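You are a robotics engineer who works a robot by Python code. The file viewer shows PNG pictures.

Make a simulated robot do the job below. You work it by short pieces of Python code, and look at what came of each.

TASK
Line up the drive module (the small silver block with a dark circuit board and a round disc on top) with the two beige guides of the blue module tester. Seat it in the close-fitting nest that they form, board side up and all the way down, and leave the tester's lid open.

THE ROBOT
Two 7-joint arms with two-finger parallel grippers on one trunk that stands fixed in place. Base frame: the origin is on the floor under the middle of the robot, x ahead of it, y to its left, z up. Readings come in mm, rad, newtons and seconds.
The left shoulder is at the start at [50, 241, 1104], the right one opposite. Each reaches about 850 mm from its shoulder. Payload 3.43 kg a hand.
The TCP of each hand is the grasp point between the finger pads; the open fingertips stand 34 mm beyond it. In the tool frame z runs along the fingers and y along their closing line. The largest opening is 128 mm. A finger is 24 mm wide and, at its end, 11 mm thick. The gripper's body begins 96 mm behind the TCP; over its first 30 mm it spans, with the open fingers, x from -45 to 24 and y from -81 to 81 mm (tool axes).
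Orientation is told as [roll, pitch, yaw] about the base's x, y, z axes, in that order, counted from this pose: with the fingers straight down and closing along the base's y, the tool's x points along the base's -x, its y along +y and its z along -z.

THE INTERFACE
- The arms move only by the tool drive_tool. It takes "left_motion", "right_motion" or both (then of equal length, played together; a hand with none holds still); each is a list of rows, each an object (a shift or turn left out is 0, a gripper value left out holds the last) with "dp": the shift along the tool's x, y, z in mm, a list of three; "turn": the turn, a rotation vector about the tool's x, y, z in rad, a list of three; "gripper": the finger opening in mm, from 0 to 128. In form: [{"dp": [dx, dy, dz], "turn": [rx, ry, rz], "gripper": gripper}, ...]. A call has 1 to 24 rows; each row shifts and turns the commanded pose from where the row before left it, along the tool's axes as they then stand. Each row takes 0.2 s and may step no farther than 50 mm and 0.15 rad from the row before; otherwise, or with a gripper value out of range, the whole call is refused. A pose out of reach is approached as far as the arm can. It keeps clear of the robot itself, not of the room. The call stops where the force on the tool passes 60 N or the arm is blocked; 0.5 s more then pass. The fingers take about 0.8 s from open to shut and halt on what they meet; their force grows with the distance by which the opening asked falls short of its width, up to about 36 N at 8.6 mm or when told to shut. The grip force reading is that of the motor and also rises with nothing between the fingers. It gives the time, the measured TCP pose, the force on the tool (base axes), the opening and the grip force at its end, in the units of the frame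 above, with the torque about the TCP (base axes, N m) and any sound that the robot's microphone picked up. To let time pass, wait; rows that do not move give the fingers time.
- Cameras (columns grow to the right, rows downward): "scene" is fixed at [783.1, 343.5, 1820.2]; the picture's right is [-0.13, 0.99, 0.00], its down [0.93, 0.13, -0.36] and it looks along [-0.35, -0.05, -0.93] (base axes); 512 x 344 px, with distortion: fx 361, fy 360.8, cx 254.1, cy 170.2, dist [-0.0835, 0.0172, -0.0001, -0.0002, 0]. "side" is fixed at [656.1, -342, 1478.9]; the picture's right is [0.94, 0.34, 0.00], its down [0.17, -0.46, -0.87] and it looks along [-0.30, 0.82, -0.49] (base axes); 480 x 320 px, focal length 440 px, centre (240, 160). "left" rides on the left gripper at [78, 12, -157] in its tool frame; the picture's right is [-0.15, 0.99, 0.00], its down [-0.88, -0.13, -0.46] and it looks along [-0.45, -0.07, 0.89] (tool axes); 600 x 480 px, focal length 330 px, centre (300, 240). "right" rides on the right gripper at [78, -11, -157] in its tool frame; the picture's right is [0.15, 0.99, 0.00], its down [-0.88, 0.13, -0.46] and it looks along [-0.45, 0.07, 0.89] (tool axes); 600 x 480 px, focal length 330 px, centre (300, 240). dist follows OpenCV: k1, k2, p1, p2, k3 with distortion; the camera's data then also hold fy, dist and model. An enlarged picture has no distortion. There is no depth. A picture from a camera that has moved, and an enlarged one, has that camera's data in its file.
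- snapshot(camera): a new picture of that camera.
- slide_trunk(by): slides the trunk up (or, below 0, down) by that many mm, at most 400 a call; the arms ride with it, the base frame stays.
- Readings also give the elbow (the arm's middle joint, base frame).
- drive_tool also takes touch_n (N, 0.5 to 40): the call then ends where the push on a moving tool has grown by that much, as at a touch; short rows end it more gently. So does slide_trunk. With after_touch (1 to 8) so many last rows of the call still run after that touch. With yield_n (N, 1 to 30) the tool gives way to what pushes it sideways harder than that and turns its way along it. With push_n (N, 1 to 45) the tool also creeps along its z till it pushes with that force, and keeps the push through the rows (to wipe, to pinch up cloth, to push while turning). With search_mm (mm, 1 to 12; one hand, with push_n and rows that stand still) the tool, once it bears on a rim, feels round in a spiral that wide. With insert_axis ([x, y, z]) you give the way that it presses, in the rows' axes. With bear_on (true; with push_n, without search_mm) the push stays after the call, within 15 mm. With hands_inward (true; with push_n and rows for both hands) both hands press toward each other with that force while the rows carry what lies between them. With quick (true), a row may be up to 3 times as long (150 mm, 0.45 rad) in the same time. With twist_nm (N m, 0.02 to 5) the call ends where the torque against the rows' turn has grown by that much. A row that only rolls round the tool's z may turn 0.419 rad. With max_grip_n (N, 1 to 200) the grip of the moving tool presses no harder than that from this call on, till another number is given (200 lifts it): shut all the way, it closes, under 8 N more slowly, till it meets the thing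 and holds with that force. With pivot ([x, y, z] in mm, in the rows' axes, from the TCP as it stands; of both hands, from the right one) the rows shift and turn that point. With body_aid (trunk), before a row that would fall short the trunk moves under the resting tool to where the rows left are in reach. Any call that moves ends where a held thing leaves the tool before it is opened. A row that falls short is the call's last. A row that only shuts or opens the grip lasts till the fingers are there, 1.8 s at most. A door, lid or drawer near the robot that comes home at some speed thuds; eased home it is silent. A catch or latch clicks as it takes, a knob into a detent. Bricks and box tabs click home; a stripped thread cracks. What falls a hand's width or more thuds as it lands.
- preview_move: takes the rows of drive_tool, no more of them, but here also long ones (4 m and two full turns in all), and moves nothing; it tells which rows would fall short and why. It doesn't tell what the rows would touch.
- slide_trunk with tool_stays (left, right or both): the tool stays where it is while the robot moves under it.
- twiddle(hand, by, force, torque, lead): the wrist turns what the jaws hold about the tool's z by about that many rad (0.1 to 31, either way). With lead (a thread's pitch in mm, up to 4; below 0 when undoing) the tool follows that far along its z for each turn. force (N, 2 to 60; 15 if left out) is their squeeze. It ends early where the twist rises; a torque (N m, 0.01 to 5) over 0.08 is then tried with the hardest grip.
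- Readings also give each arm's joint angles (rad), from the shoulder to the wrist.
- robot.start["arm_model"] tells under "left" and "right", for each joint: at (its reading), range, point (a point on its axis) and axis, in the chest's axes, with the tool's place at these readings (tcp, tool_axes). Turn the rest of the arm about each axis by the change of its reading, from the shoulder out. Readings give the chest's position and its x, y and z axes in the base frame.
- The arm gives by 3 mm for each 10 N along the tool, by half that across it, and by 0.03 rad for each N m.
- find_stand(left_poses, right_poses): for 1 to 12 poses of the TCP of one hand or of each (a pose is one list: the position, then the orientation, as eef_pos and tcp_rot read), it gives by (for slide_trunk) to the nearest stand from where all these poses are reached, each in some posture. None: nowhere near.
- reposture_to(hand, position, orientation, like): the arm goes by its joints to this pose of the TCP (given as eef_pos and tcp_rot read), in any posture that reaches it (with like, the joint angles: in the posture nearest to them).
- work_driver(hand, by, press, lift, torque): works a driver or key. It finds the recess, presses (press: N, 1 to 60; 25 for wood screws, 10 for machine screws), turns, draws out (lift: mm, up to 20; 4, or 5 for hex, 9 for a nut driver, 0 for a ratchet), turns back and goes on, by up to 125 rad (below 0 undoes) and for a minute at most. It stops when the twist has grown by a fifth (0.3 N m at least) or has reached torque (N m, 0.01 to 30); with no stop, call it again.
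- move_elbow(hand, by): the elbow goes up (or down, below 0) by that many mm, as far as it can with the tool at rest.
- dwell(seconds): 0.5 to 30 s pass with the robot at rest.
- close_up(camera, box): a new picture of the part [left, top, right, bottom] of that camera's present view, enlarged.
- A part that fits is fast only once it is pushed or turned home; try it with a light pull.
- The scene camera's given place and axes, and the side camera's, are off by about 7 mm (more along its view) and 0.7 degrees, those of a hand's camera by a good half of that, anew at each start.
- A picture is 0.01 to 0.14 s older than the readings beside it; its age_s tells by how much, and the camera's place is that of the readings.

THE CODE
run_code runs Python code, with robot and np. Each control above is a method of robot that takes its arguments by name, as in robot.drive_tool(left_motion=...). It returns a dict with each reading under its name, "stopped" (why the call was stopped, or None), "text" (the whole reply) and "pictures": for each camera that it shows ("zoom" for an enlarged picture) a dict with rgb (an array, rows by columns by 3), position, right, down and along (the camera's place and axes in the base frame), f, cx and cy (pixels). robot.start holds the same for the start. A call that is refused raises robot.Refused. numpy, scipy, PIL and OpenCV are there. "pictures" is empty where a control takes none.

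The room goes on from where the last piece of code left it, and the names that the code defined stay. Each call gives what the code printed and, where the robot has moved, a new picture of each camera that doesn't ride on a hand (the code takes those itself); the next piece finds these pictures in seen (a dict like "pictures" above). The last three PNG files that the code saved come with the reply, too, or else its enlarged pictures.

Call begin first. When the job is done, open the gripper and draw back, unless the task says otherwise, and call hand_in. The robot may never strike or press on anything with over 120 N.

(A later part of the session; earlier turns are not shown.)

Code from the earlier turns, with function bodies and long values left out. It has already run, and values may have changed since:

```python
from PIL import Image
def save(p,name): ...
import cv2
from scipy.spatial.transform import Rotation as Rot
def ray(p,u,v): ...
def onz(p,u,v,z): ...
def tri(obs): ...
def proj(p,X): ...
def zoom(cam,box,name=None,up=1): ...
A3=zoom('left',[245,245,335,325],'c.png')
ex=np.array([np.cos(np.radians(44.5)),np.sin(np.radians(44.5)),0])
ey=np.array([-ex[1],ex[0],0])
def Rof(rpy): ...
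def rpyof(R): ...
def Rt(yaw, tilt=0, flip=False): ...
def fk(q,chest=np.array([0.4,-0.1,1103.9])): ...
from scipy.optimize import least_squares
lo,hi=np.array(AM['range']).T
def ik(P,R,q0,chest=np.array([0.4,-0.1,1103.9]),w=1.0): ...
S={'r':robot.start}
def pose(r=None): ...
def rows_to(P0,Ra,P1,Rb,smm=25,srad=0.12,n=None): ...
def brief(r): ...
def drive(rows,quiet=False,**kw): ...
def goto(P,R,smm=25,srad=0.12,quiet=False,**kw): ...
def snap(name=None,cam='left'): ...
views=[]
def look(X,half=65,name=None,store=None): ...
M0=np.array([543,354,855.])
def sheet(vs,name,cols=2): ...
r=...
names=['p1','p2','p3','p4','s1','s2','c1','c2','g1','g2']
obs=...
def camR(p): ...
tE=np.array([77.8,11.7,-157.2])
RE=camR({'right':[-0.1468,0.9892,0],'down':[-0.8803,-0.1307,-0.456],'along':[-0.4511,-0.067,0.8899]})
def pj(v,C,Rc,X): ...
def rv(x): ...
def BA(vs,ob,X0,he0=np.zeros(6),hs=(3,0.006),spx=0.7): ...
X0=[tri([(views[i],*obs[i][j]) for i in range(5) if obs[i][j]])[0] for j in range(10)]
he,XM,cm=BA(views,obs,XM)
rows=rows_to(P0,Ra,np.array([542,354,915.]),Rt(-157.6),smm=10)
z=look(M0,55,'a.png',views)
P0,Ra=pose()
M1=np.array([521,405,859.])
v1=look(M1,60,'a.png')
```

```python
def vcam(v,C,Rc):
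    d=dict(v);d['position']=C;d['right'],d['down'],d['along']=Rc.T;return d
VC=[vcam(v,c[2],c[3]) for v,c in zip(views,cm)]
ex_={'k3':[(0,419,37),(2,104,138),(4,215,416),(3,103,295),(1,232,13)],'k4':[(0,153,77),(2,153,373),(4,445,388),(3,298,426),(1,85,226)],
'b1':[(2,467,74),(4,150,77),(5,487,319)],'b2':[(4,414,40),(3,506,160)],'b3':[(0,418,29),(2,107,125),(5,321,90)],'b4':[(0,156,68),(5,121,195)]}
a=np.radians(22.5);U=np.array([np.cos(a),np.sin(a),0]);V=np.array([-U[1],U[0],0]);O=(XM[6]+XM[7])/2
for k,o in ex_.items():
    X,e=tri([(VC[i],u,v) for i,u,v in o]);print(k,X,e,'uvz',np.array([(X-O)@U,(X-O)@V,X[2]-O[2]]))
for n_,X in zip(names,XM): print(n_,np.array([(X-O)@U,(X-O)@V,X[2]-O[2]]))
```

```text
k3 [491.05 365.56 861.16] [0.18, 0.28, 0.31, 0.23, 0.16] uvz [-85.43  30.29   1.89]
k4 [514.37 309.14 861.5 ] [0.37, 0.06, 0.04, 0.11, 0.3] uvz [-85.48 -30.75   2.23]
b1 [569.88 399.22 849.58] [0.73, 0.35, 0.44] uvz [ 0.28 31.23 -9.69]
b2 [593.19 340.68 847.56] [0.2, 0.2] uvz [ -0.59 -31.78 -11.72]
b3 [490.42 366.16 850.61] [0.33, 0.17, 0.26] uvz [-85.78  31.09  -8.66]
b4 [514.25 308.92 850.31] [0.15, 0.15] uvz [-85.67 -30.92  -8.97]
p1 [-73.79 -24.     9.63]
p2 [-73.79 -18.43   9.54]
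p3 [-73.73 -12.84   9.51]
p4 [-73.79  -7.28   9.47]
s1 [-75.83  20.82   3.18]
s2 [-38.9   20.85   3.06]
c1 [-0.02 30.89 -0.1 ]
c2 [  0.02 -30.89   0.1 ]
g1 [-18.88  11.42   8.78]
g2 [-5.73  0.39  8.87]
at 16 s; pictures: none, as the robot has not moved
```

```python
MOD={n_:np.array([(X-O)@U+42.9,(X-O)@V,X[2]-O[2]]) for n_,X in zip(names,XM)}
MOD.update(k3=np.array([-42.6,30.5,2.0]),k4=np.array([-42.6,-30.5,2.0]),b1=np.array([42.9,30.9,-9.4]),b2=np.array([42.9,-30.9,-9.4]),b3=np.array([-42.9,30.9,-9.4]),b4=np.array([-42.9,-30.9,-9.4]))
MOD['c1']=np.array([42.9,30.9,0]);MOD['c2']=np.array([42.9,-30.9,0])
tC=tE+he[:3];RC=RE@rv(he[3:])
def best(v):
    # tool pose: mean of the reading and of the pose that the picture carries; camera with the fitted mount
    R2=camR(v)@RE.T;P2=v['position']-R2@tE
    R=rv(0.5*Rot.from_matrix(R2@v['R'].T).as_rotvec())@v['R']
    P=0.5*(v['P']+v['position']-R@tE)
    return vcam(v,P+R@tC,R@RC)|{'Pb':P,'Rb':R}
def Rz(a): return Rot.from_euler('z',a,degrees=True).as_matrix()
def fitflat(v,o,x0,model=None,z=None):
    model=model or MOD
    b=best(v);Xm=np.array([model[k] for k in o]);uv=np.array(list(o.values()),float)
    def f(x):
        t=np.array([x[0],x[1],x[2] if z is None else z])
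        return (pj(b,b['position'],camR(b),Xm@Rz(x[3]).T+t)-uv).ravel()
    s=least_squares(f,x0);x=s.x
    if z is not None:x[2]=z
    print('fit',x,'rms',np.sqrt(np.mean(s.fun**2)).round(2));return x
xm=fitflat(v1,dict(p1=(403,376),p2=(383,379),p3=(363,383),p4=(343,386),c1=(127,143),c2=(360,95),g1=(214,211),g2=(239,152),k4=(437,397)),[521,405,859,25])
goto([xm[0],xm[1],945],Rt(xm[3]-180),smm=12)
S['r']=robot.dwell(seconds=0.5);brief(S['r'])
def overlay(v,x,name,model=None):
    model=model or MOD
    b=best(v);im=v['rgb'].copy()
    for k,X in model.items():
        u,w=proj(b,Rz(x[3])@X+x[:3]);cv2.drawMarker(im,(int(round(u)),int(round(w))),(255,0,0),cv2.MARKER_CROSS,7,1)
    Image.fromarray(im).save(name)
v2=look(xm[:3],55);overlay(v2,xm,'a.png');save(v2['full'],'b.png')
```

```text
fit [507.15 406.1  859.35  25.23] rms 0.66
t 17.7 stop None P [505.0, 405.6, 944.7] rot [0.003, 0.002, -2.701] F [0.2, 0.1, 0.2] T [-0.01, 0.01, 0.05] w 95.1 gf 0.1 q [-0.925, 2.208, 0.829, 1.412, 1.967, -1.442, -2.386] chest 1102.2
  err [-2.15 -0.5  -0.3 ] [-0.11 -0.18  0.02]
t 18.2 stop None P [505.1, 405.6, 944.8] rot [0.003, 0.002, -2.701] F [-0.2, -0.3, 0.4] T [0.0, 0.03, -0.03] w 95.1 gf 0.1 q [-0.927, 2.21, 0.829, 1.412, 1.967, -1.443, -2.386] chest 1102.2
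at 18 s; pictures: scene, side, a.png, b.png
```

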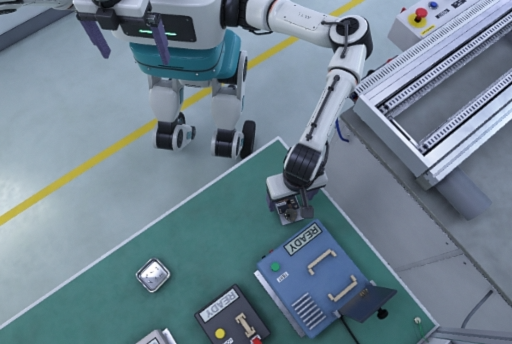

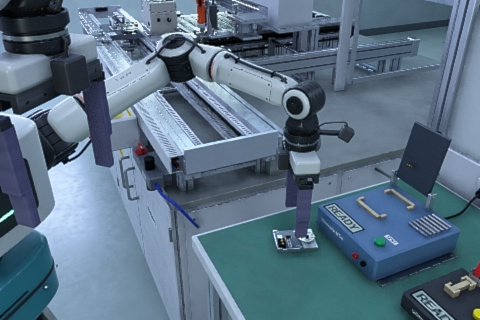

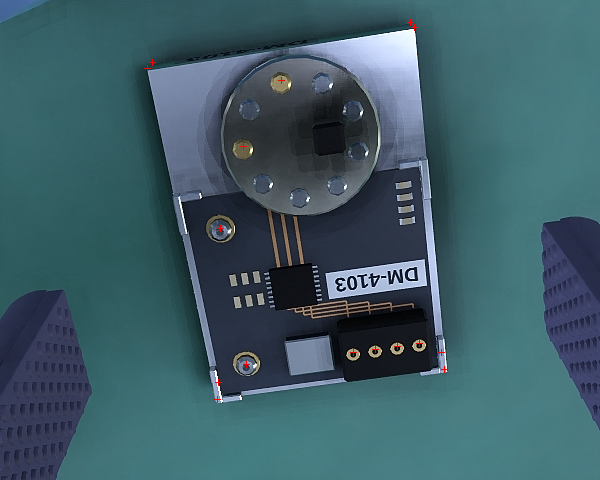

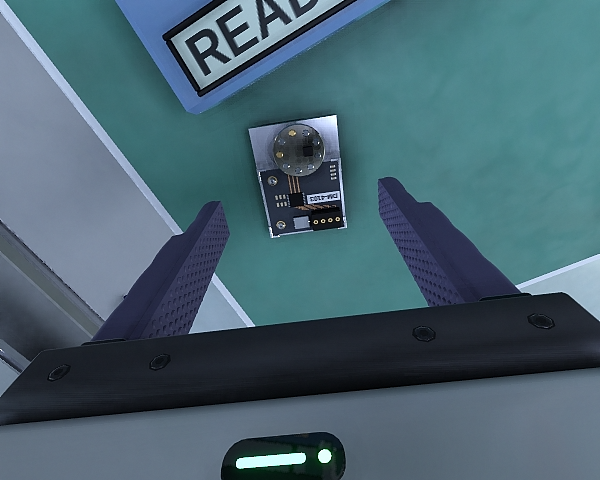

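```python
goto([xm[0],xm[1],915],Rt(xm[3]-180),smm=8)
v3=look(xm[:3],55);overlay(v3,xm,'a.png');save(v3['full'],'b.png')
```

```text
t 19.3 stop None P [508.1, 406.0, 915.2] rot [0.001, -0.002, -2.699] F [-0.2, -0.5, 0.3] T [0.03, 0.03, 0.0] w 95.1 gf 0.0 q [-0.962, 2.22, 0.782, 1.417, 1.974, -1.365, -2.388] chest 1103.3
  err [ 0.95 -0.1   0.2 ] [-0.1   0.08  0.13]
at 19 s; pictures: scene, side, a.png, b.png
```

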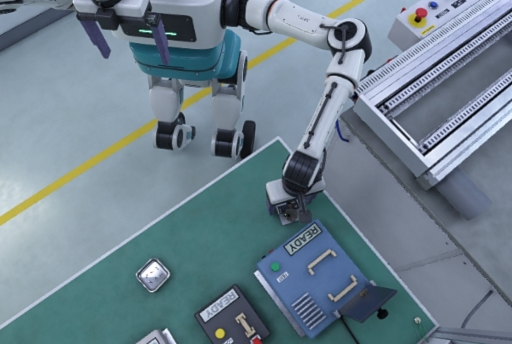

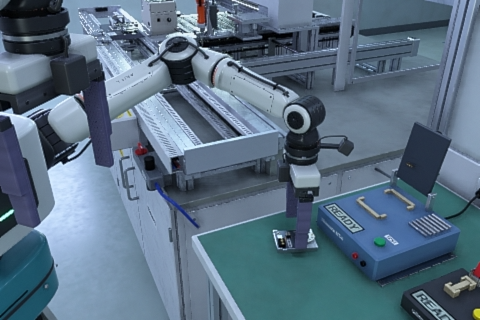

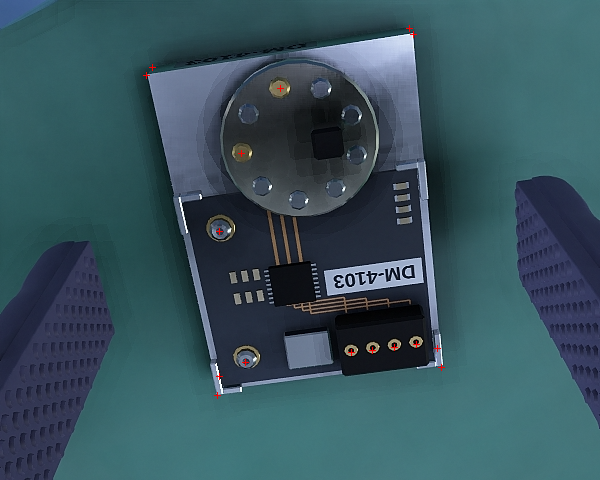

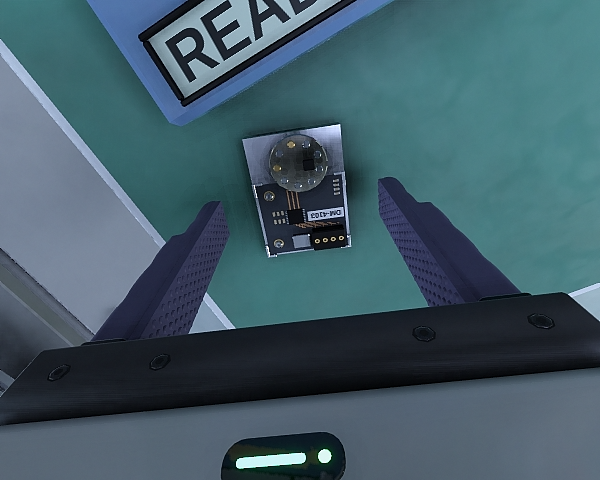

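```python
def shift(d,step=5,quiet=False,**kw):
    P0,Ra=pose();d=np.array(d,float)
    return drive(rows_to(P0,Ra,P0+d,Ra,smm=step),quiet=quiet,**kw)
shift([0,0,-22],5,touch_n=4)
r=shift([0,0,-16],1.0,touch_n=3)
S['r']=robot.dwell(seconds=0.5);brief(S['r']);print(S['r']['left_mean force'])
v4=look(xm[:3],55);overlay(v4,xm,'a.png')
```

```text
t 20.7 stop None P [508.7, 406.9, 893.8] rot [0.001, -0.001, -2.699] F [0.4, 0.6, 1.0] T [-0.02, 0.02, -0.01] w 95.1 gf 0.0 q [-0.956, 2.246, 0.695, 1.426, 2.009, -1.281, -2.4] chest 1102.8
STOPPED time: 23.8
left_eef_pos: [508.1, 406.6, 884.2]
left_tcp_rot: [0.001, -0.001, -2.699]
left_wrist_force: [0.6, -0.8, 0.1]
left_wrist_torque: [0.02, 0.02, 0.06]
left_grip_width: 95.1
left_gripper_force: 0.1
left_joint angles: [-0.977, 2.246, 0.693, 1.424, 2.004, -1.26, -2.4]
left_elbow: [230.0, 477.3, 1202.0]
right_eef_pos: [305.2, 14.8, 1212.0]
right_tcp_rot: [0.002, 0.001, 0.001]
right_wrist_force: [0.1, 0.2, 0.1]
right_wrist_torque: [-0.03, 0.0, -0.03]
right_grip_width: 127.9
right_gripper_force: 0.0
right_joint angles: [2.314, 0.103, -1.302, 1.36, 2.288, -1.979, 1.517]
right_elbow: [273.7, -253.6, 1317.5]
left joints allow a turn about the tool's z of: [0.524, -5.585]
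trunk travel left (down, up): [-274.0, 127.0]
chest position: [-0.5, -0.4, 1102.8]
chest axes: [[1.0, 0.0, 0.0], [0.0, 1.0, 0.0], [0.0, 0.0, 1.0]]
stopped in row 13 (left hand): the force on the tool changed by as much as was asked; the commanded pose now lies on the row's line, as far along as the tool got
t 23.8 stop stopped in row 13 (left hand): the force on the tool changed by as much as was asked; the commanded pose now lies on the row's line, as far along as the tool got P [508.1, 406.6, 884.2] rot [0.001, -0.001, -2.699] F [0.6, -0.8, 0.1] T [0.02, 0.02, 0.06] w 95.1 gf 0.1 q [-0.977, 2.246, 0.693, 1.424, 2.004, -1.26, -2.4] chest 1102.8
t 24.3 stop None P [508.1, 406.6, 884.2] rot [0.001, -0.001, -2.699] F [-1.0, 0.3, 0.1] T [-0.01, -0.01, 0.04] w 95.1 gf 0.1 q [-0.977, 2.246, 0.693, 1.424, 2.004, -1.26, -2.4] chest 1102.8
[0.08, -0.14, 0.24]
at 24 s; pictures: scene, side, a.png
```

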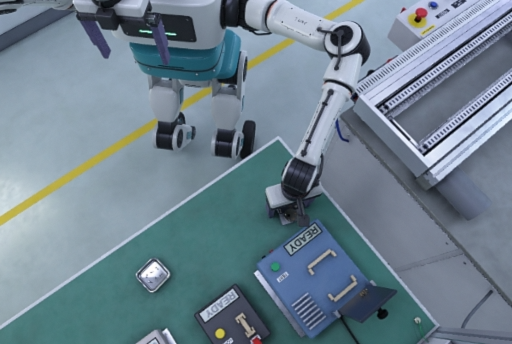

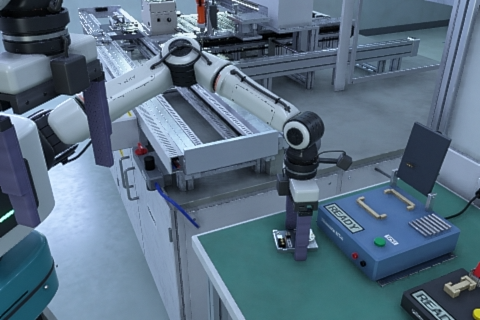

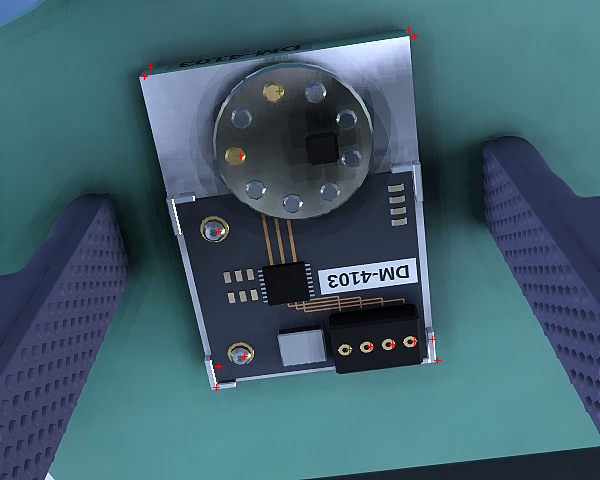

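```python
shift([0,0,2],2)
r=drive([{'gripper':70},{}]);
r=drive([{'gripper':0},{},{}],max_grip_n=25);print(r['text'])
shift([0,0,20],4)
S['r']=robot.dwell(seconds=1.0);brief(S['r']);print(S['r']['left_mean force'])
v5=look(xm[:3]+[0,0,20],55,'a.png')
zoom('side',[255,205,345,280],'c.png');
```

```text
t 24.7 stop None P [507.5, 407.1, 885.3] rot [0.001, -0.001, -2.699] F [-0.1, -0.4, -0.4] T [-0.03, 0.0, 0.01] w 95.1 gf 0.1 q [-0.976, 2.246, 0.693, 1.424, 2.004, -1.262, -2.4] chest 1102.8
t 25.7 stop None P [507.5, 407.1, 885.4] rot [0.001, -0.001, -2.699] F [-1.5, 0.0, 0.3] T [0.01, 0.03, 0.03] w 70.3 gf 0.0 q [-0.976, 2.246, 0.693, 1.424, 2.004, -1.262, -2.4] chest 1102.8
t 27.3 stop None P [507.5, 407.0, 885.3] rot [0.001, -0.001, -2.699] F [0.8, -0.5, 1.0] T [0.03, -0.03, 0.01] w 61.9 gf 22.9 q [-0.976, 2.246, 0.693, 1.424, 2.004, -1.262, -2.4] chest 1102.8
time: 27.3
left_eef_pos: [507.5, 407.0, 885.3]
left_tcp_rot: [0.001, -0.001, -2.699]
left_wrist_force: [0.8, -0.5, 1.0]
left_mean force: [-0.21, -0.03, -0.14]
left_wrist_torque: [0.03, -0.03, 0.01]
left_grip_width: 61.9
left_gripper_force: 22.9
left_joint angles: [-0.976, 2.246, 0.693, 1.424, 2.004, -1.262, -2.4]
left_elbow: [228.8, 474.6, 1204.7]
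right_eef_pos: [305.3, 14.8, 1212.0]
right_tcp_rot: [0.002, 0.001, 0.001]
right_wrist_force: [0.6, -0.6, 0.9]
right_mean force: [0.14, 0.02, 0.09]
right_wrist_torque: [0.01, 0.01, -0.02]
right_grip_width: 127.9
right_gripper_force: 0.0
right_joint angles: [2.314, 0.103, -1.302, 1.36, 2.288, -1.979, 1.517]
right_elbow: [273.7, -253.6, 1317.5]
left joints allow a turn about the tool's z of: [0.524, -5.585]
trunk travel left (down, up): [-274.0, 127.0]
chest position: [-0.5, -0.4, 1102.8]
chest axes: [[1.0, 0.0, 0.0], [0.0, 1.0, 0.0], [0.0, 0.0, 1.0]]
t 28.6 stop None P [508.0, 408.4, 906.5] rot [0.001, -0.001, -2.699] F [0.2, 0.6, -0.5] T [-0.03, 0.01, 0.0] w 61.9 gf 21.9 q [-0.937, 2.246, 0.7, 1.419, 2.016, -1.307, -2.405] chest 1102.8
t 29.6 stop None P [508.0, 408.4, 906.0] rot [0.001, -0.001, -2.699] F [0.5, 0.5, -1.2] T [0.01, -0.01, 0.02] w 61.9 gf 22.1 q [-0.939, 2.246, 0.7, 1.419, 2.016, -1.307, -2.405] chest 1102.8
[-0.08, -0.07, -1.09]
at 30 s; pictures: scene, side, a.png, c.png
```

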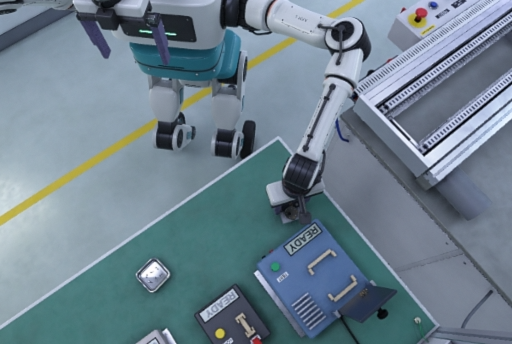

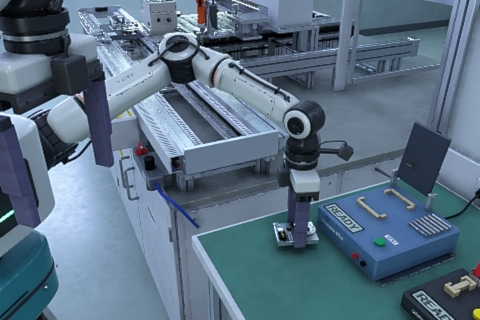

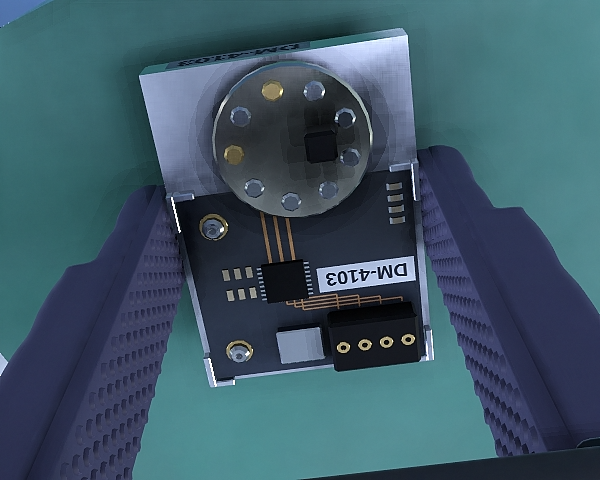

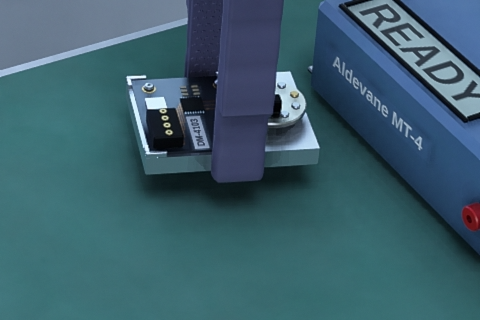

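```python
goto([515,355,910],Rt(-154.8),smm=10)
goto([515,355,910],Rt(-55),srad=0.1)
goto([515,355,905],Rt(44.5),srad=0.1)
S['r']=robot.dwell(seconds=0.5);brief(S['r']);print(S['r']['left_mean force'])
v6=look(pose()[0]-[0,0,26],55,'a.png')
```

```text
t 31.2 stop None P [516.0, 354.5, 910.8] rot [-0.001, -0.002, -2.699] F [0.2, 0.2, -1.3] T [-0.01, 0.0, 0.01] w 61.9 gf 21.7 q [-0.951, 2.34, 0.735, 1.459, 2.046, -1.29, -2.288] chest 1102.8
  err [ 1.  -0.5  0.8] [0.   0.13 0.16]
t 35.3 stop None P [513.9, 354.1, 910.6] rot [-0.004, -0.001, -0.96] F [0.3, 0.0, -2.0] T [0.02, -0.02, -0.01] w 61.9 gf 23.1 q [-0.857, 2.424, 0.545, 1.464, 2.189, -1.194, -0.611] chest 1101.9
  err [-1.1 -0.9  0.6] [-0.18  0.15 -0.  ]
t 39.2 stop None P [515.6, 356.1, 905.3] rot [0.0, 0.0, 0.778] F [0.8, -0.3, -1.6] T [0.0, 0.0, 0.0] w 61.9 gf 22.6 q [-0.867, 2.431, 0.532, 1.464, 2.19, -1.171, 1.122] chest 1103.5
  err [0.6 1.1 0.3] [0.   0.   0.08]
t 39.7 stop None P [515.6, 356.2, 905.8] rot [0.001, 0.0, 0.776] F [-0.4, 0.3, -1.2] T [0.02, -0.01, 0.01] w 61.9 gf 22.6 q [-0.866, 2.431, 0.532, 1.464, 2.19, -1.173, 1.121] chest 1103.5
[-0.3, 0.16, -0.97]
at 40 s; pictures: scene, side, a.png
```

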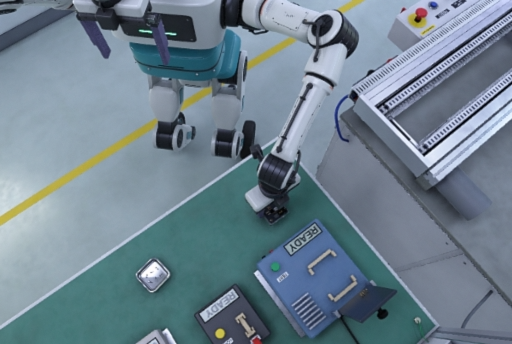

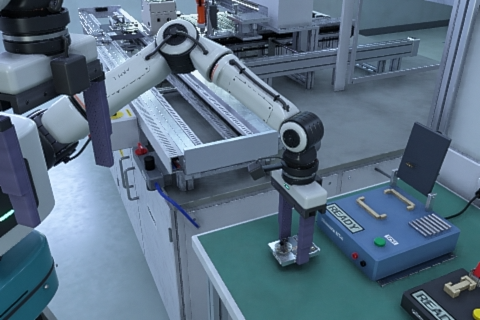

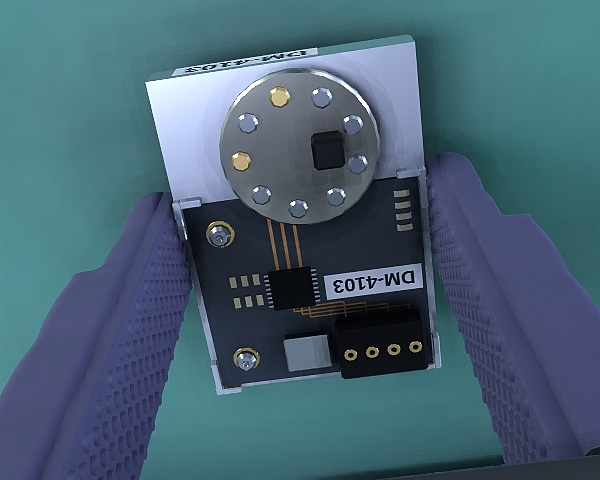

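```python
shift([0,0,-14],4,touch_n=4)
r=shift([0,0,-12],1.0,quiet=True,touch_n=3);brief(r)
drive([{'gripper':70},{},{'gripper':95},{}],max_grip_n=200)
shift([0,0,70],10)
S['r']=robot.dwell(seconds=0.5);brief(S['r'])
xm=np.array([515.5,356,859.4,224.5])
v7=look(xm[:3],55);overlay(v7,xm,'a.png')
```

```text
t 40.8 stop None P [515.1, 354.8, 890.1] rot [0.0, 0.001, 0.773] F [0.2, 0.5, -1.0] T [0.0, 0.02, -0.02] w 61.9 gf 22.4 q [-0.895, 2.433, 0.529, 1.468, 2.18, -1.14, 1.127] chest 1103.5
STOPPED time: 43.1
left_eef_pos: [515.1, 355.8, 885.6]
left_tcp_rot: [0.0, 0.001, 0.773]
left_wrist_force: [0.2, -0.7, -0.2]
left_wrist_torque: [0.06, 0.01, -0.06]
left_grip_width: 61.9
left_gripper_force: 22.3
left_joint angles: [-0.904, 2.433, 0.527, 1.471, 2.175, -1.129, 1.131]
left_elbow: [253.5, 435.0, 1238.0]
right_eef_pos: [305.2, 14.8, 1212.0]
right_tcp_rot: [0.002, 0.001, 0.001]
right_wrist_force: [0.9, 0.2, -0.7]
right_wrist_torque: [-0.02, -0.04, -0.02]
right_grip_width: 127.9
right_gripper_force: 0.0
right_joint angles: [2.313, 0.105, -1.302, 1.363, 2.288, -1.977, 1.518]
right_elbow: [273.5, -254.3, 1316.1]
left joints allow a turn about the tool's z of: [4.189, -1.92]
trunk travel left (down, up): [-275.0, 126.0]
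chest position: [0.4, 0.6, 1103.5]
chest axes: [[1.0, 0.0, 0.0], [0.0, 1.0, 0.0], [0.0, 0.0, 1.0]]
stopped in row 9 (left hand): the force on the tool changed by as much as was asked; the commanded pose now lies on the row's line, as far along as the tool got
t 43.1 stop stopped in row 9 (left hand): the force on the tool changed by as much as was asked; the commanded pose now lies on the row's line, as far along as the tool got P [515.1, 355.8, 885.6] rot [0.0, 0.001, 0.773] F [0.2, -0.7, -0.2] T [0.06, 0.01, -0.06] w 61.9 gf 22.3 q [-0.904, 2.433, 0.527, 1.471, 2.175, -1.129, 1.131] chest 1103.5
t 44.6 stop None P [515.1, 355.8, 885.6] rot [0.0, 0.001, 0.773] F [0.5, -0.1, 0.1] T [0.0, -0.02, -0.03] w 94.6 gf 0.1 q [-0.904, 2.433, 0.527, 1.471, 2.175, -1.129, 1.131] chest 1103.5
t 46.4 stop None P [515.2, 355.4, 956.6] rot [0.0, 0.0, 0.773] F [-0.9, -0.5, 0.2] T [-0.01, -0.01, -0.01] w 94.6 gf 0.0 q [-0.815, 2.409, 0.621, 1.429, 2.173, -1.319, 1.126] chest 1103.6
t 46.9 stop None P [515.3, 355.5, 956.2] rot [0.0, 0.001, 0.773] F [0.1, 0.4, -0.9] T [0.0, 0.01, 0.0] w 94.6 gf 0.0 q [-0.815, 2.409, 0.621, 1.429, 2.175, -1.319, 1.126] chest 1103.6
at 47 s; pictures: scene, side, a.png
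```

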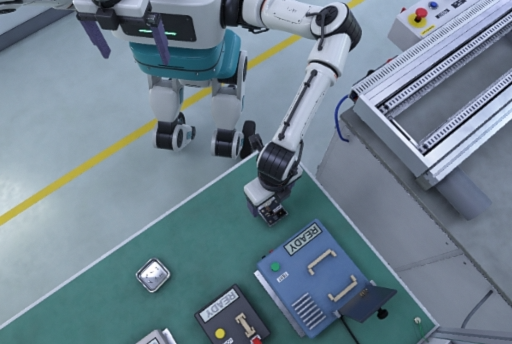

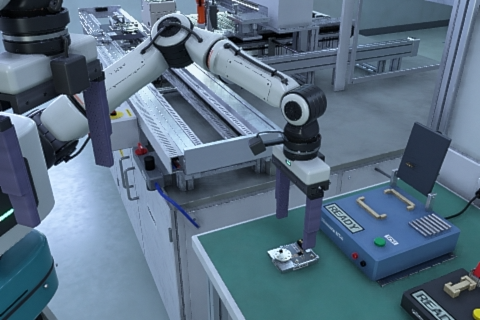

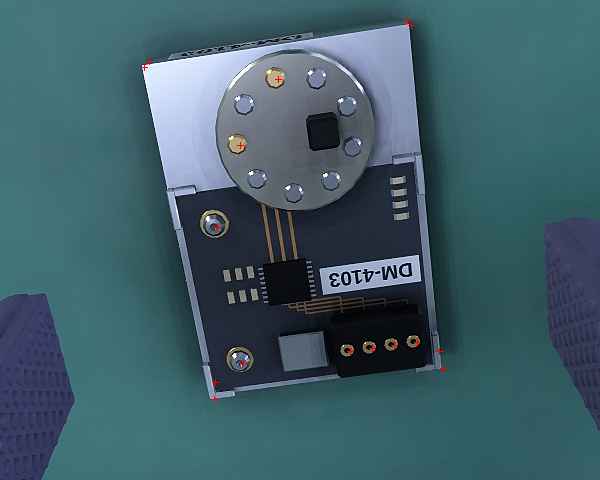

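```python
goto([515,355,1000],Rt(-45),srad=0.14,quiet=True)
goto([515,355,1010],Rt(-135.5),srad=0.14)
goto([560,400,1010],Rt(44.5,35,True),srad=0.08)
N0=np.array([684,522,912.])
P0,Ra=pose();Pt=N0-55*ex+[0,0,75]
print(robot.preview_move(left_motion=rows_to(P0,Ra,Pt,Rt(44.5,35,True)))['text'])
goto(Pt,Rt(44.5,35,True),smm=15)
S['r']=robot.dwell(seconds=0.5);brief(S['r'])
nv=[]
z=look(N0,65,'a.png',nv);save(z['full'],'b.png')
```

```text
t 52.4 stop None P [513.8, 353.6, 1009.5] rot [0.005, 0.003, -2.363] F [-0.8, -0.5, 0.5] T [0.0, 0.02, 0.0] w 94.6 gf 0.0 q [-0.93, 2.309, 1.018, 1.363, 1.984, -1.606, -1.944] chest 1102.3
  err [-1.2 -1.4 -0.5] [-0.08 -0.32  0.11]
t 54.5 stop None P [560.5, 401.1, 1009.4] rot [-0.007, 0.607, -2.363] F [0.0, -0.4, -0.3] T [-0.01, 0.01, -0.02] w 94.6 gf 0.1 q [-0.817, 2.281, 0.85, 1.702, 1.407, -1.365, -1.616] chest 1102.3
  err [ 0.5  1.1 -0.6] [0.08 0.39 0.34]
every row is in reach
t 56.5 stop None P [645.3, 484.3, 987.0] rot [-0.004, 0.606, -2.37] F [-0.1, 0.6, 0.1] T [0.03, 0.01, 0.02] w 94.6 gf 0.2 q [-1.042, 2.365, 0.88, 1.192, 1.464, -1.168, -1.962] chest 1104.0
  err [0.53 0.85 0.  ] [-0.06  0.33 -0.16]
t 57.0 stop None P [646.0, 484.6, 986.3] rot [-0.003, 0.611, -2.369] F [0.1, 0.2, 0.3] T [0.03, 0.0, -0.02] w 94.6 gf 0.2 q [-1.038, 2.363, 0.88, 1.197, 1.459, -1.168, -1.957] chest 1104.0
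at 57 s; pictures: scene, side, a.png, b.png
```

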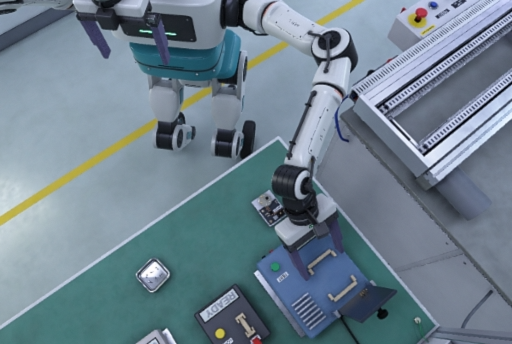

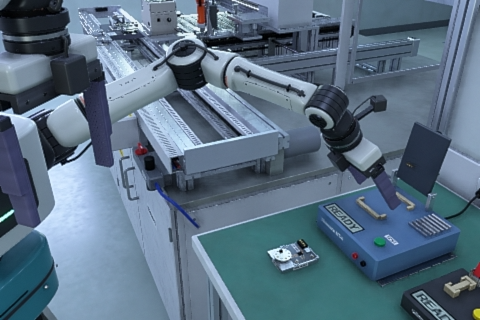

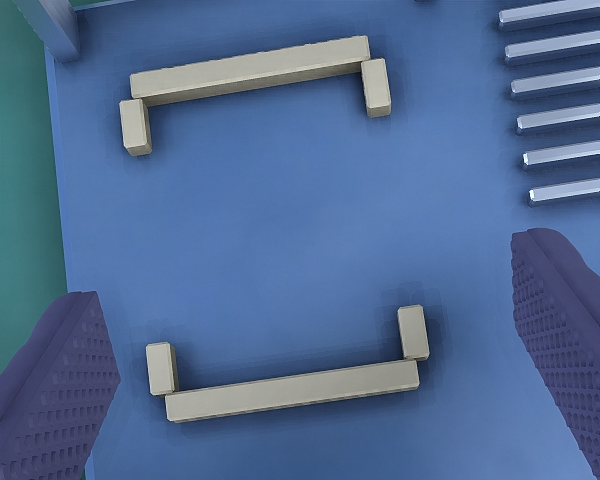

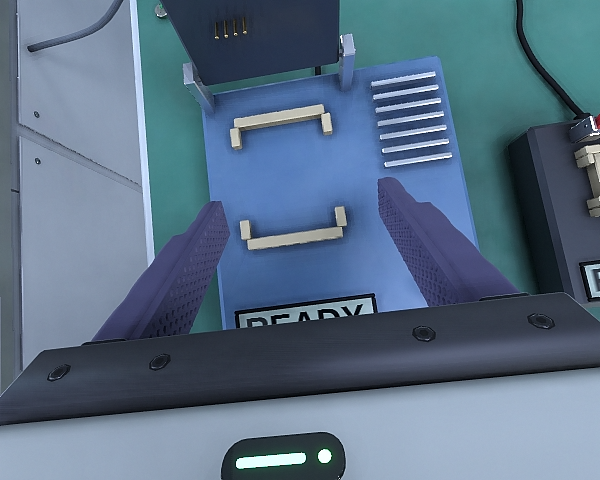

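```python
drive([{'gripper':128},{},{}],quiet=True)
for Pt,R in [(N0-55*ex-70*ey+[0,0,70],Rt(60,35,True)),(N0-55*ex+45*ey+[0,0,70],Rt(30,38,True)),(N0-60*ex+[0,0,70],Rt(44.5,58,True)),(N0-22*ex+[0,0,52],Rt(44.5,35,True))]:
    P0,Ra=pose();t=robot.preview_move(left_motion=rows_to(P0,Ra,Pt,R))['text'];print(t)
    if 'every row' not in t: continue
    goto(Pt,R,smm=15,srad=0.06)
    S['r']=robot.dwell(seconds=0.7)
    z=look(N0,62,None,nv)
sheet(nv[1:],'a.png');save(z['full'],'b.png')
```

```text
left hand would fall short: row 2, 3 (row 2: joint 1, 2 at its end (1 is at the shoulder); short by 3.0 mm and 0.017 rad; another posture of the arm reaches the last pose; with body_aid the robot looks for a place from which the rows are in reach)
every row is in reach
t 59.6 stop None P [613.1, 513.9, 982.8] rot [0.003, 0.665, -2.619] F [1.0, -0.1, 0.2] T [0.0, 0.0, -0.04] w 127.7 gf 0.0 q [-0.902, 2.11, 0.798, 1.442, 1.377, -1.007, -2.166] chest 1103.7
  err [-0.13 -1.65  0.8 ] [-0.07 -0.16 -0.16]
every row is in reach
t 62.3 stop None P [639.0, 479.7, 982.1] rot [0.0, 1.013, -2.371] F [-0.2, -0.1, 0.3] T [0.0, -0.01, 0.0] w 127.7 gf 0.0 q [-1.002, 2.306, 0.731, 1.585, 0.855, -1.141, -1.382] chest 1103.7
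  err [-2.2  -0.25  0.1 ] [ 0.03 -0.03 -0.35]
every row is in reach
t 64.8 stop None P [668.8, 507.0, 964.1] rot [0.003, 0.61, -2.364] F [0.0, 0.3, 0.2] T [-0.03, 0.0, 0.0] w 127.7 gf 0.0 q [-1.145, 2.409, 0.887, 1.014, 1.51, -1.086, -2.054] chest 1103.7
  err [0.49 0.42 0.1 ] [-0.14 -0.06 -0.05]
at 65 s; pictures: scene, side, a.png, b.png
```

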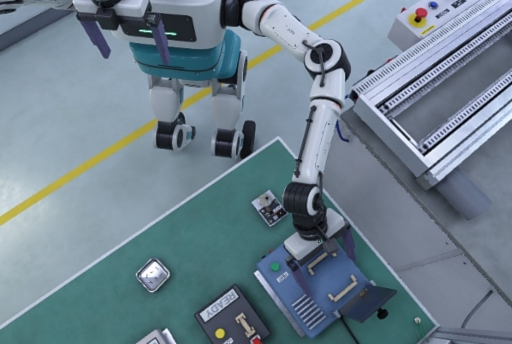

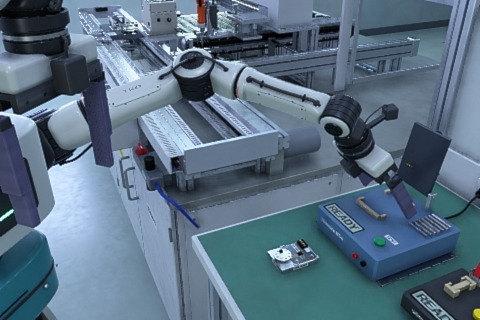

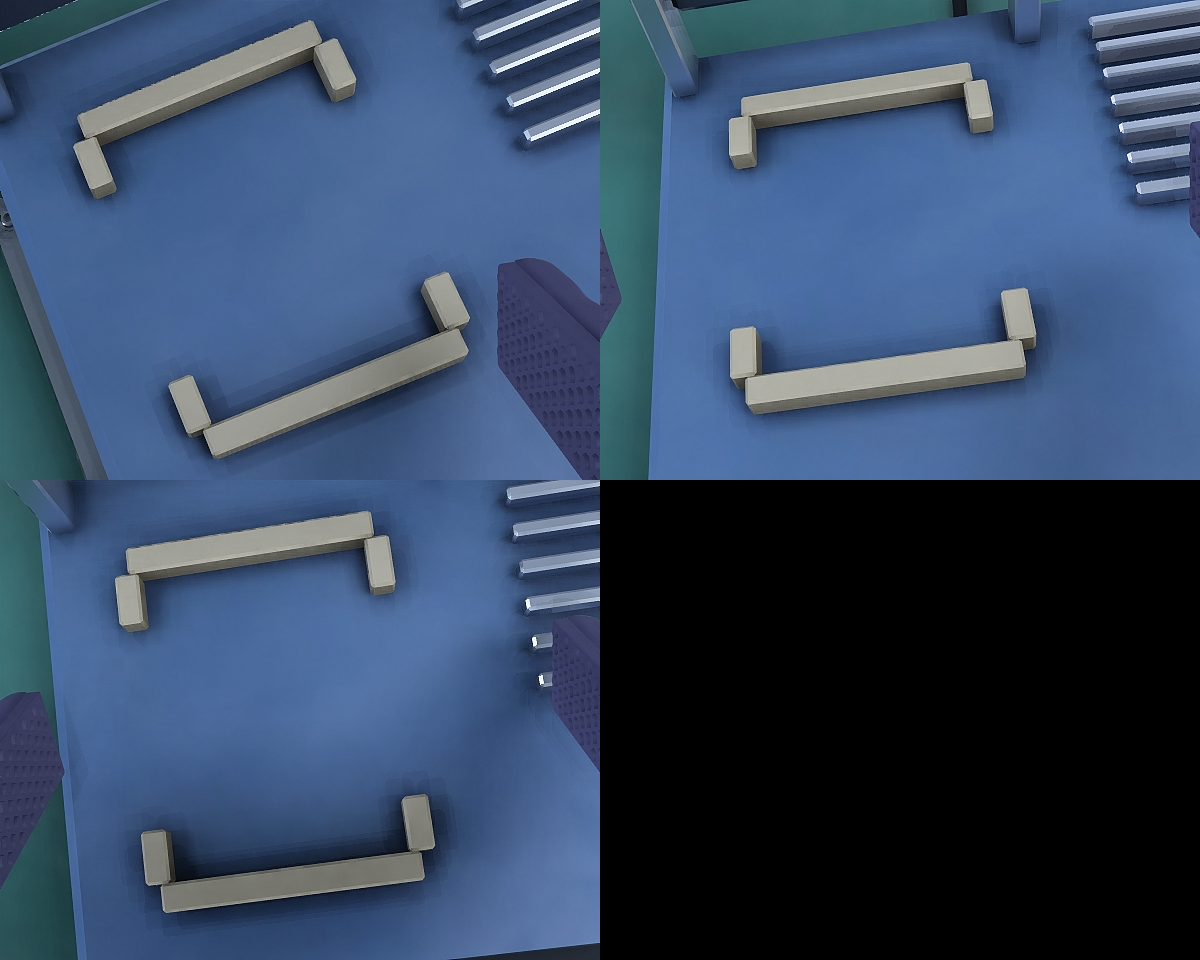

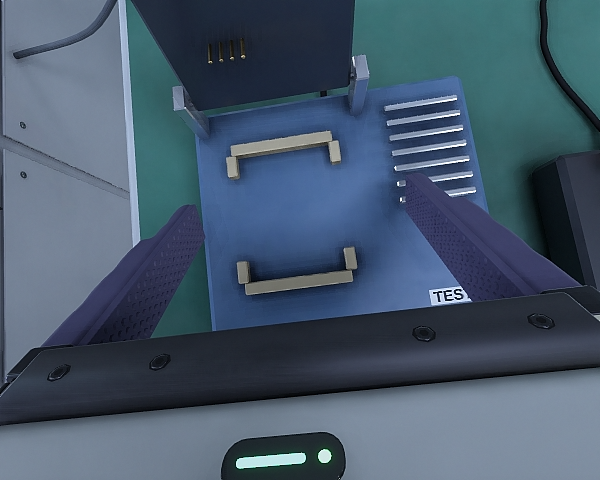

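```python
def boxv(x0,x1,y0,y1,z0,z1,c):
    x0,x1=sorted((x0,x1));y0,y1=sorted((y0,y1));P=[]
    for x,sx in((x0,1),(x1,-1)):
        for y,sy in((y0,1),(y1,-1)):
            P+=[(x+sx*c,y+sy*c,z1),(x,y+sy*c,z1-c),(x+sx*c,y,z1-c),(x,y+sy*c,z0+c),(x+sx*c,y,z0+c),(x+sx*c,y+sy*c,z0)]
    return np.array(P)
def nestboxes(g):
    a_,tb,wb,b_,ts,xs,h,c,xe=g;B=[]
    for s in(1,-1):
        B.append(boxv(s*a_,s*(a_+tb),-wb,wb,0,h,c))
        for t in(1,-1):B.append(boxv(s*xs,s*xe,t*b_,t*(b_+ts),0,h,c))
    return B
def sdpoly(poly,pts):
    h=cv2.convexHull(poly.astype(np.float32),returnPoints=False).ravel();P=poly[h]
    Q=np.roll(P,-1,0);E=Q-P;L=np.linalg.norm(E,axis=1)+1e-9
    D=pts[:,None]-P[None];t=np.clip((D*E).sum(2)/L**2,0,1)
    d=np.linalg.norm(D-t[...,None]*E,axis=2).min(1)
    cr=E[None,:,0]*D[...,1]-E[None,:,1]*D[...,0]
    ins=(cr>=0).all(1)|(cr<=0).all(1)
    return np.where(ins,-d,d)
def beige_contour(v,th=-0.12,minarea=200):
    im=cv2.GaussianBlur(v['rgb'].astype(np.float32),(0,0),0.6)
    k=3;im=cv2.resize(im,None,fx=k,fy=k,interpolation=cv2.INTER_LINEAR)
    m=((im[...,0]-im[...,2]*0.82)>0)&(im[...,1]>=im[...,0]*0.93)&(im[...,1]<im[...,2]*1.4)&(im[...,0]>25)
    n,l,st,_=cv2.connectedComponentsWithStats(m.astype(np.uint8))
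    pts=[];mm=np.zeros_like(m)
    for i in range(1,n):
        if st[i,4]<minarea*k*k: continue
        mean=im[l==i].mean(0)
        if mean[0]<mean[2]*1.0: continue
        cs,_=cv2.findContours((l==i).astype(np.uint8),cv2.RETR_EXTERNAL,cv2.CHAIN_APPROX_NONE)
        pts.append((cs[0][::6,0]+0.5)/k);mm|=l==i
    return np.vstack(pts)
for v in nv: v['ct']=beige_contour(v);v['b']=best(v);print(len(v['ct']))
def nestres(v,C,Rc,xn,g,pts):
    Rn=Rz(xn[3])
    return np.min([sdpoly(pj(v,C,Rc,B@Rn.T+xn[:3]),pts) for B in nestboxes(g)],0)
def f(x):
    xn=x[:4];g=x[4:13];res=[]
    for i,v in enumerate(nv):
        d=x[13+6*i:19+6*i];b=v['b'];P=b['Pb']+d[:3];R=rv(d[3:]/1000)@b['Rb']
        res+=[d[:3]/0.7,d[3:]/2.5,nestres(v,P+R@tC,R@RC,xn,g,v['ct'])/2.0]
    return np.concatenate(res)
x0=np.r_[683,523,908,44.5,43.5,8,35,31.5,7,29,8,0.8,43.5,np.zeros(6*len(nv))]
s=least_squares(f,x0,loss='soft_l1',f_scale=2,max_nfev=40,diff_step=None,x_scale=1.0)
xn=s.x[:4];G=s.x[4:13];print(xn,G);print(s.x[13:].reshape(-1,6))
def drawnest(v,C,Rc,xn,g):
    im=v['rgb'].copy()
    for B in nestboxes(g):
        uv=pj(v,C,Rc,B@Rz(xn[3]).T+xn[:3])-0.5;h=cv2.convexHull((uv*16).astype(np.int32))
        cv2.polylines(im,[h],True,(255,0,0),1,cv2.LINE_AA,4)
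    return im
ims=[]
for i,v in enumerate(nv):
    d=s.x[13+6*i:19+6*i];b=v['b'];P=b['Pb']+d[:3];R=rv(d[3:]/1000)@b['Rb']
    print(np.std(nestres(v,P+R@tC,R@RC,xn,G,v['ct'])))
    ims.append({'rgb':drawnest(v,P+R@tC,R@RC,xn,G)})
sheet(ims,'a.png')
```

```text
771
774
769
803
[678.98 530.65 909.04  44.85] [44.89  7.96 35.93 32.97  6.93 30.    7.94  0.91 44.88]
[[-0.08 -0.54  0.8   0.2  -1.32 -0.32]
 [ 0.08 -0.67 -0.29 -1.66  0.36 -0.58]
 [-0.15  0.46 -0.78 -2.04 -0.27 -0.22]
 [ 0.15  0.76  0.28  0.61 -0.38  0.79]]
0.1834121766666818
0.18892765224509697
0.21216783085982546
0.22715602036630833
at 65 s; pictures: a.png
```

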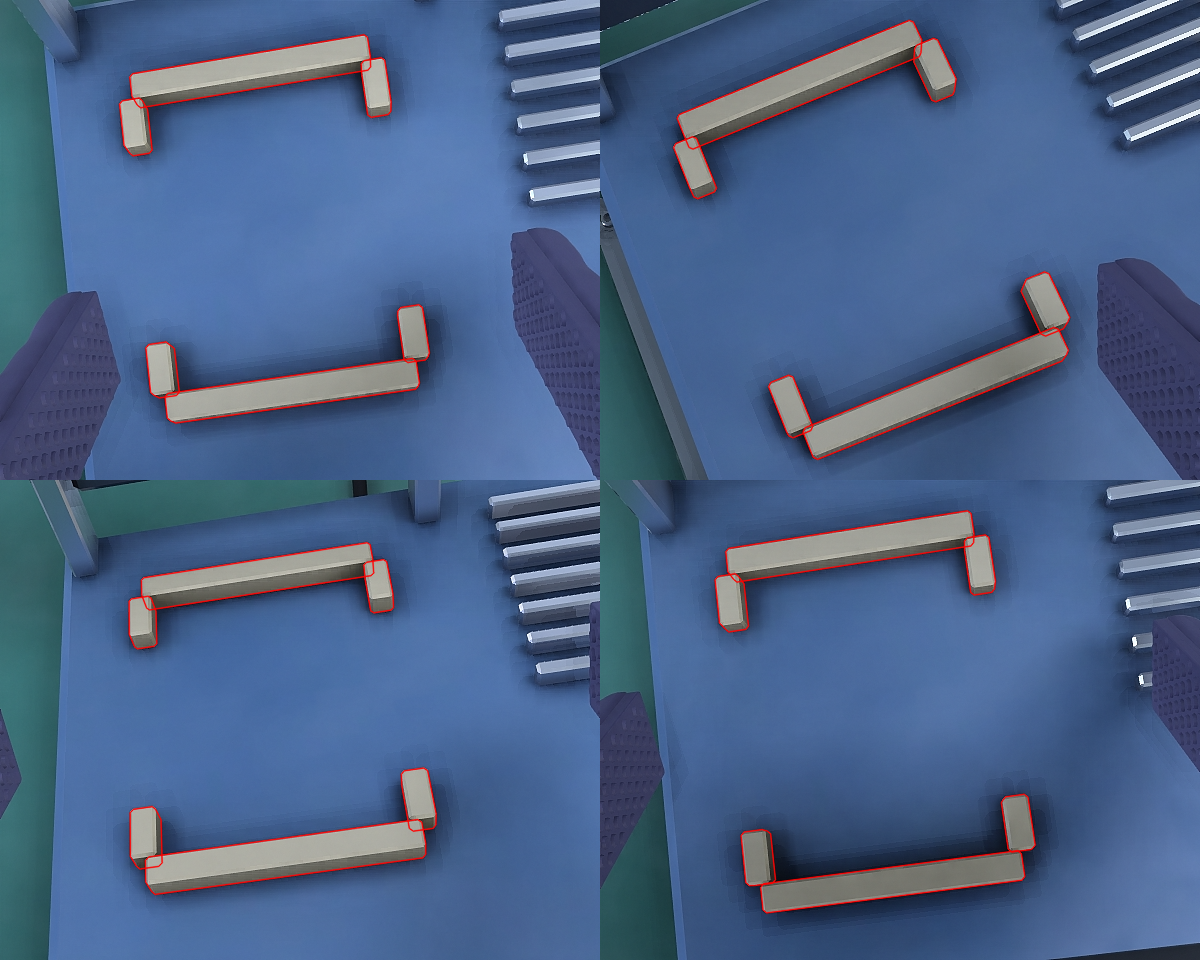

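```python
ex=Rz(xn[3])[:,0];ey=Rz(xn[3])[:,1];ez=np.array([0,0,1.])
def tcp_for(center,yaw,tilt,clear=1.0):
    # center: middle of the module's underside
    e=Rz(yaw)[:,0];t=np.radians(tilt)
    corner=center-1.5*e+clear*ez
    tip=corner+12*(np.cos(t)*e+np.sin(t)*ez)
    return tip-34*(np.sin(t)*e-np.cos(t)*ez)
qn=np.array(S['r']['left_joint angles'])
for tilt in (32,35,38,42):
    Pf=tcp_for(xn[:3],xn[3],tilt);Rf=Rt(xn[3],tilt,True)
    P0,Ra=pose()
    print(tilt,Pf,robot.preview_move(left_motion=rows_to(P0,Ra,Pf,Rf,smm=10))['text'])
    for dz in (-150,-100,-50,0,50,100):
        ch=np.array([0,0,1104.+dz])
        def f(q):
            p,r,_=fk(q,ch);m=np.minimum(q-lo,hi-q)
            return np.r_[p-Pf,300*Rot.from_matrix(r@Rf.T).as_rotvec(),0.3*np.exp(-m/0.15)]
        s=least_squares(f,np.clip(qn,lo+.01,hi-.01),bounds=(lo,hi),max_nfev=60)
        print('   ',dz,s.x,np.linalg.norm(s.fun[:6]).round(2),'margin',np.minimum(s.x-lo,hi-s.x).min().round(2),'elbow',fk(s.x,ch)[2][3])
```

```text
32 [672.36 524.06 945.23] every row is in reach
    -150 [-1.13  2.57  1.22  0.53  1.48 -1.4  -2.45] 0.02 margin 0.0 elbow [ 297.78  394.21 1062.08]
    -100 [-1.08  2.52  0.88  0.72  1.72 -1.23 -2.33] 0.0 margin 0.05 elbow [ 285.56  409.45 1116.65]
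    -50 [-1.08  2.5   0.72  0.82  1.79 -1.09 -2.25] 0.0 margin 0.06 elbow [ 284.16  414.9  1161.15]
    0 [-1.12  2.52  0.59  0.87  1.86 -0.96 -2.19] 0.0 margin 0.03 elbow [ 289.3   413.18 1202.2 ]
    50 [-1.15  2.57  0.42  0.91  1.97 -0.8  -2.15] 2.3 margin 0.0 elbow [ 298.99  403.17 1244.86]
    100 [-1.15  2.57  0.3   1.04  1.95 -0.64 -2.03] 20.07 margin 0.0 elbow [ 298.25  404.99 1293.63]
35 [671.06 522.77 944.77] every row is in reach
    -150 [-1.05  2.52  1.03  0.7   1.57 -1.32 -2.34] 0.0 margin 0.05 elbow [ 281.59  408.84 1075.44]
    -100 [-1.04  2.48  0.85  0.84  1.65 -1.18 -2.24] 0.0 margin 0.09 elbow [ 274.94  420.12 1121.78]
    -50 [-1.05  2.47  0.71  0.93  1.7  -1.05 -2.15] 0.0 margin 0.09 elbow [ 275.7   423.07 1165.64]
    0 [-1.09  2.49  0.59  0.97  1.74 -0.92 -2.08] 0.0 margin 0.06 elbow [ 282.4   419.95 1206.58]
    50 [-1.15  2.53  0.48  0.98  1.79 -0.79 -2.02] 0.0 margin 0.0 elbow [ 293.93  411.42 1243.5 ]
    100 [-1.15  2.57  0.31  1.07  1.82 -0.62 -1.9 ] 15.9 margin 0.0 elbow [ 298.27  404.93 1293.67]
38 [669.78 521.5  944.22] every row is in reach
    -150 [-1.01  2.47  0.99  0.83  1.52 -1.27 -2.25] 0.0 margin 0.09 elbow [ 270.37  420.45 1079.66]
    -100 [-1.01  2.45  0.83  0.95  1.57 -1.15 -2.15] 0.0 margin 0.12 elbow [ 266.28  428.36 1125.15]
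    -50 [-1.03  2.45  0.7   1.02  1.6  -1.02 -2.05] 0.0 margin 0.12 elbow [ 268.75  429.56 1168.68]
    0 [-1.07  2.47  0.59  1.06  1.62 -0.9  -1.97] 0.0 margin 0.08 elbow [ 276.82  425.28 1209.59]
    50 [-1.13  2.51  0.48  1.06  1.65 -0.77 -1.89] 0.0 margin 0.02 elbow [ 289.56  415.87 1246.66]
    100 [-1.15  2.57  0.31  1.11  1.68 -0.6  -1.76] 12.68 margin 0.0 elbow [ 298.29  404.9  1293.69]
42 [668.11 519.83 943.33] every row is in reach
    -150 [-0.97  2.43  0.94  0.97  1.45 -1.23 -2.14] 0.0 margin 0.14 elbow [ 258.52  431.86 1083.03]
    -100 [-0.97  2.41  0.8   1.07  1.47 -1.11 -2.03] 0.0 margin 0.15 elbow [ 256.96  436.88 1127.92]
    -50 [-1.    2.42  0.68  1.13  1.47 -0.99 -1.93] 0.0 margin 0.15 elbow [ 261.39  436.27 1171.21]
    0 [-1.05  2.45  0.58  1.15  1.47 -0.87 -1.82] 0.0 margin 0.1 elbow [ 271.18  430.62 1212.08]
    50 [-1.12  2.5   0.47  1.15  1.47 -0.76 -1.72] 0.0 margin 0.04 elbow [ 285.47  420.04 1249.15]
    100 [-1.15  2.57  0.31  1.17  1.47 -0.6  -1.57] 9.98 margin 0.0 elbow [ 298.28  404.91 1293.68]
at 65 s; pictures: scene, side
```

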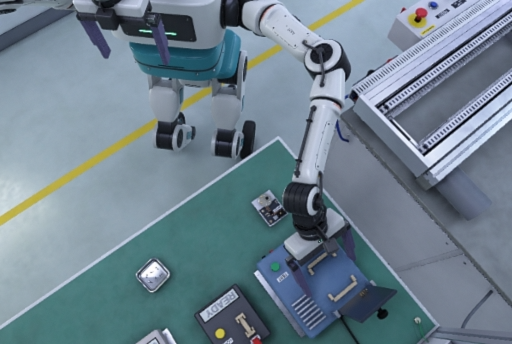

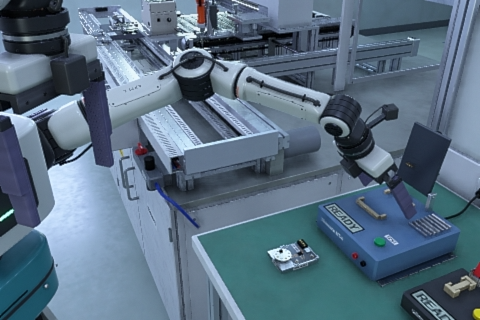

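```python
TILT=37
goto(np.array([679,530.7,1000])-70*ex,Rt(44.85,TILT,True),smm=12,srad=0.05)
Pg=tcp_for(np.array([xm[0],xm[1],850.]),44.5,TILT,2.0);print(Pg)
goto([Pg[0]+20,Pg[1]+20,1000],Rt(44.5,TILT,True),smm=15)
r=robot.slide_trunk(by=-40);S['r']=r;brief(r)
P0,Ra=pose();rows=rows_to(P0,Ra,Pg+[0,0,45],Rt(44.5,TILT,True),smm=10);rows[0]['gripper']=95
drive(rows)
S['r']=robot.dwell(seconds=0.7);brief(S['r']);print(S['r']['left_elbow'])
v8=look(xm[:3],55);overlay(v8,xm,'a.png');save(v8['full'],'b.png')
```

```text
t 66.9 stop None P [630.3, 482.6, 1000.8] rot [-0.006, 0.646, -2.362] F [0.0, -0.1, 1.2] T [0.01, -0.01, -0.02] w 127.7 gf 0.1 q [-0.96, 2.325, 0.834, 1.319, 1.41, -1.187, -1.876] chest 1103.7
  err [0.93 1.27 0.8 ] [0.2  0.18 0.02]
[506.67 347.32 886.38]
t 69.4 stop None P [524.6, 365.7, 1000.6] rot [0.006, 0.647, -2.357] F [0.3, -0.3, 0.0] T [-0.01, 0.01, 0.02] w 127.7 gf 0.0 q [-0.77, 2.279, 0.829, 1.911, 1.358, -1.403, -1.417] chest 1103.9
  err [-2.07 -1.62  0.6 ] [-0.15 -0.24  0.25]
t 70.5 stop None P [525.7, 366.2, 960.9] rot [0.003, 0.643, -2.356] F [-0.2, 0.1, -0.2] T [0.02, -0.01, 0.03] w 127.7 gf 0.0 q [-0.773, 2.276, 0.833, 1.909, 1.356, -1.405, -1.421] chest 1064.1
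t 71.8 stop None P [505.4, 347.1, 929.8] rot [0.003, 0.646, -2.365] F [0.7, -0.6, -0.2] T [0.01, -0.01, 0.03] w 94.5 gf 0.1 q [-0.803, 2.288, 0.808, 2.018, 1.307, -1.393, -1.288] chest 1064.1
t 72.5 stop None P [505.5, 346.8, 929.9] rot [0.003, 0.646, -2.365] F [-0.7, -0.6, 0.5] T [-0.02, 0.02, 0.02] w 94.5 gf 0.0 q [-0.803, 2.288, 0.808, 2.018, 1.309, -1.393, -1.29] chest 1064.1
[214.5, 465.2, 1203.5]
at 73 s; pictures: scene, side, a.png, b.png
```

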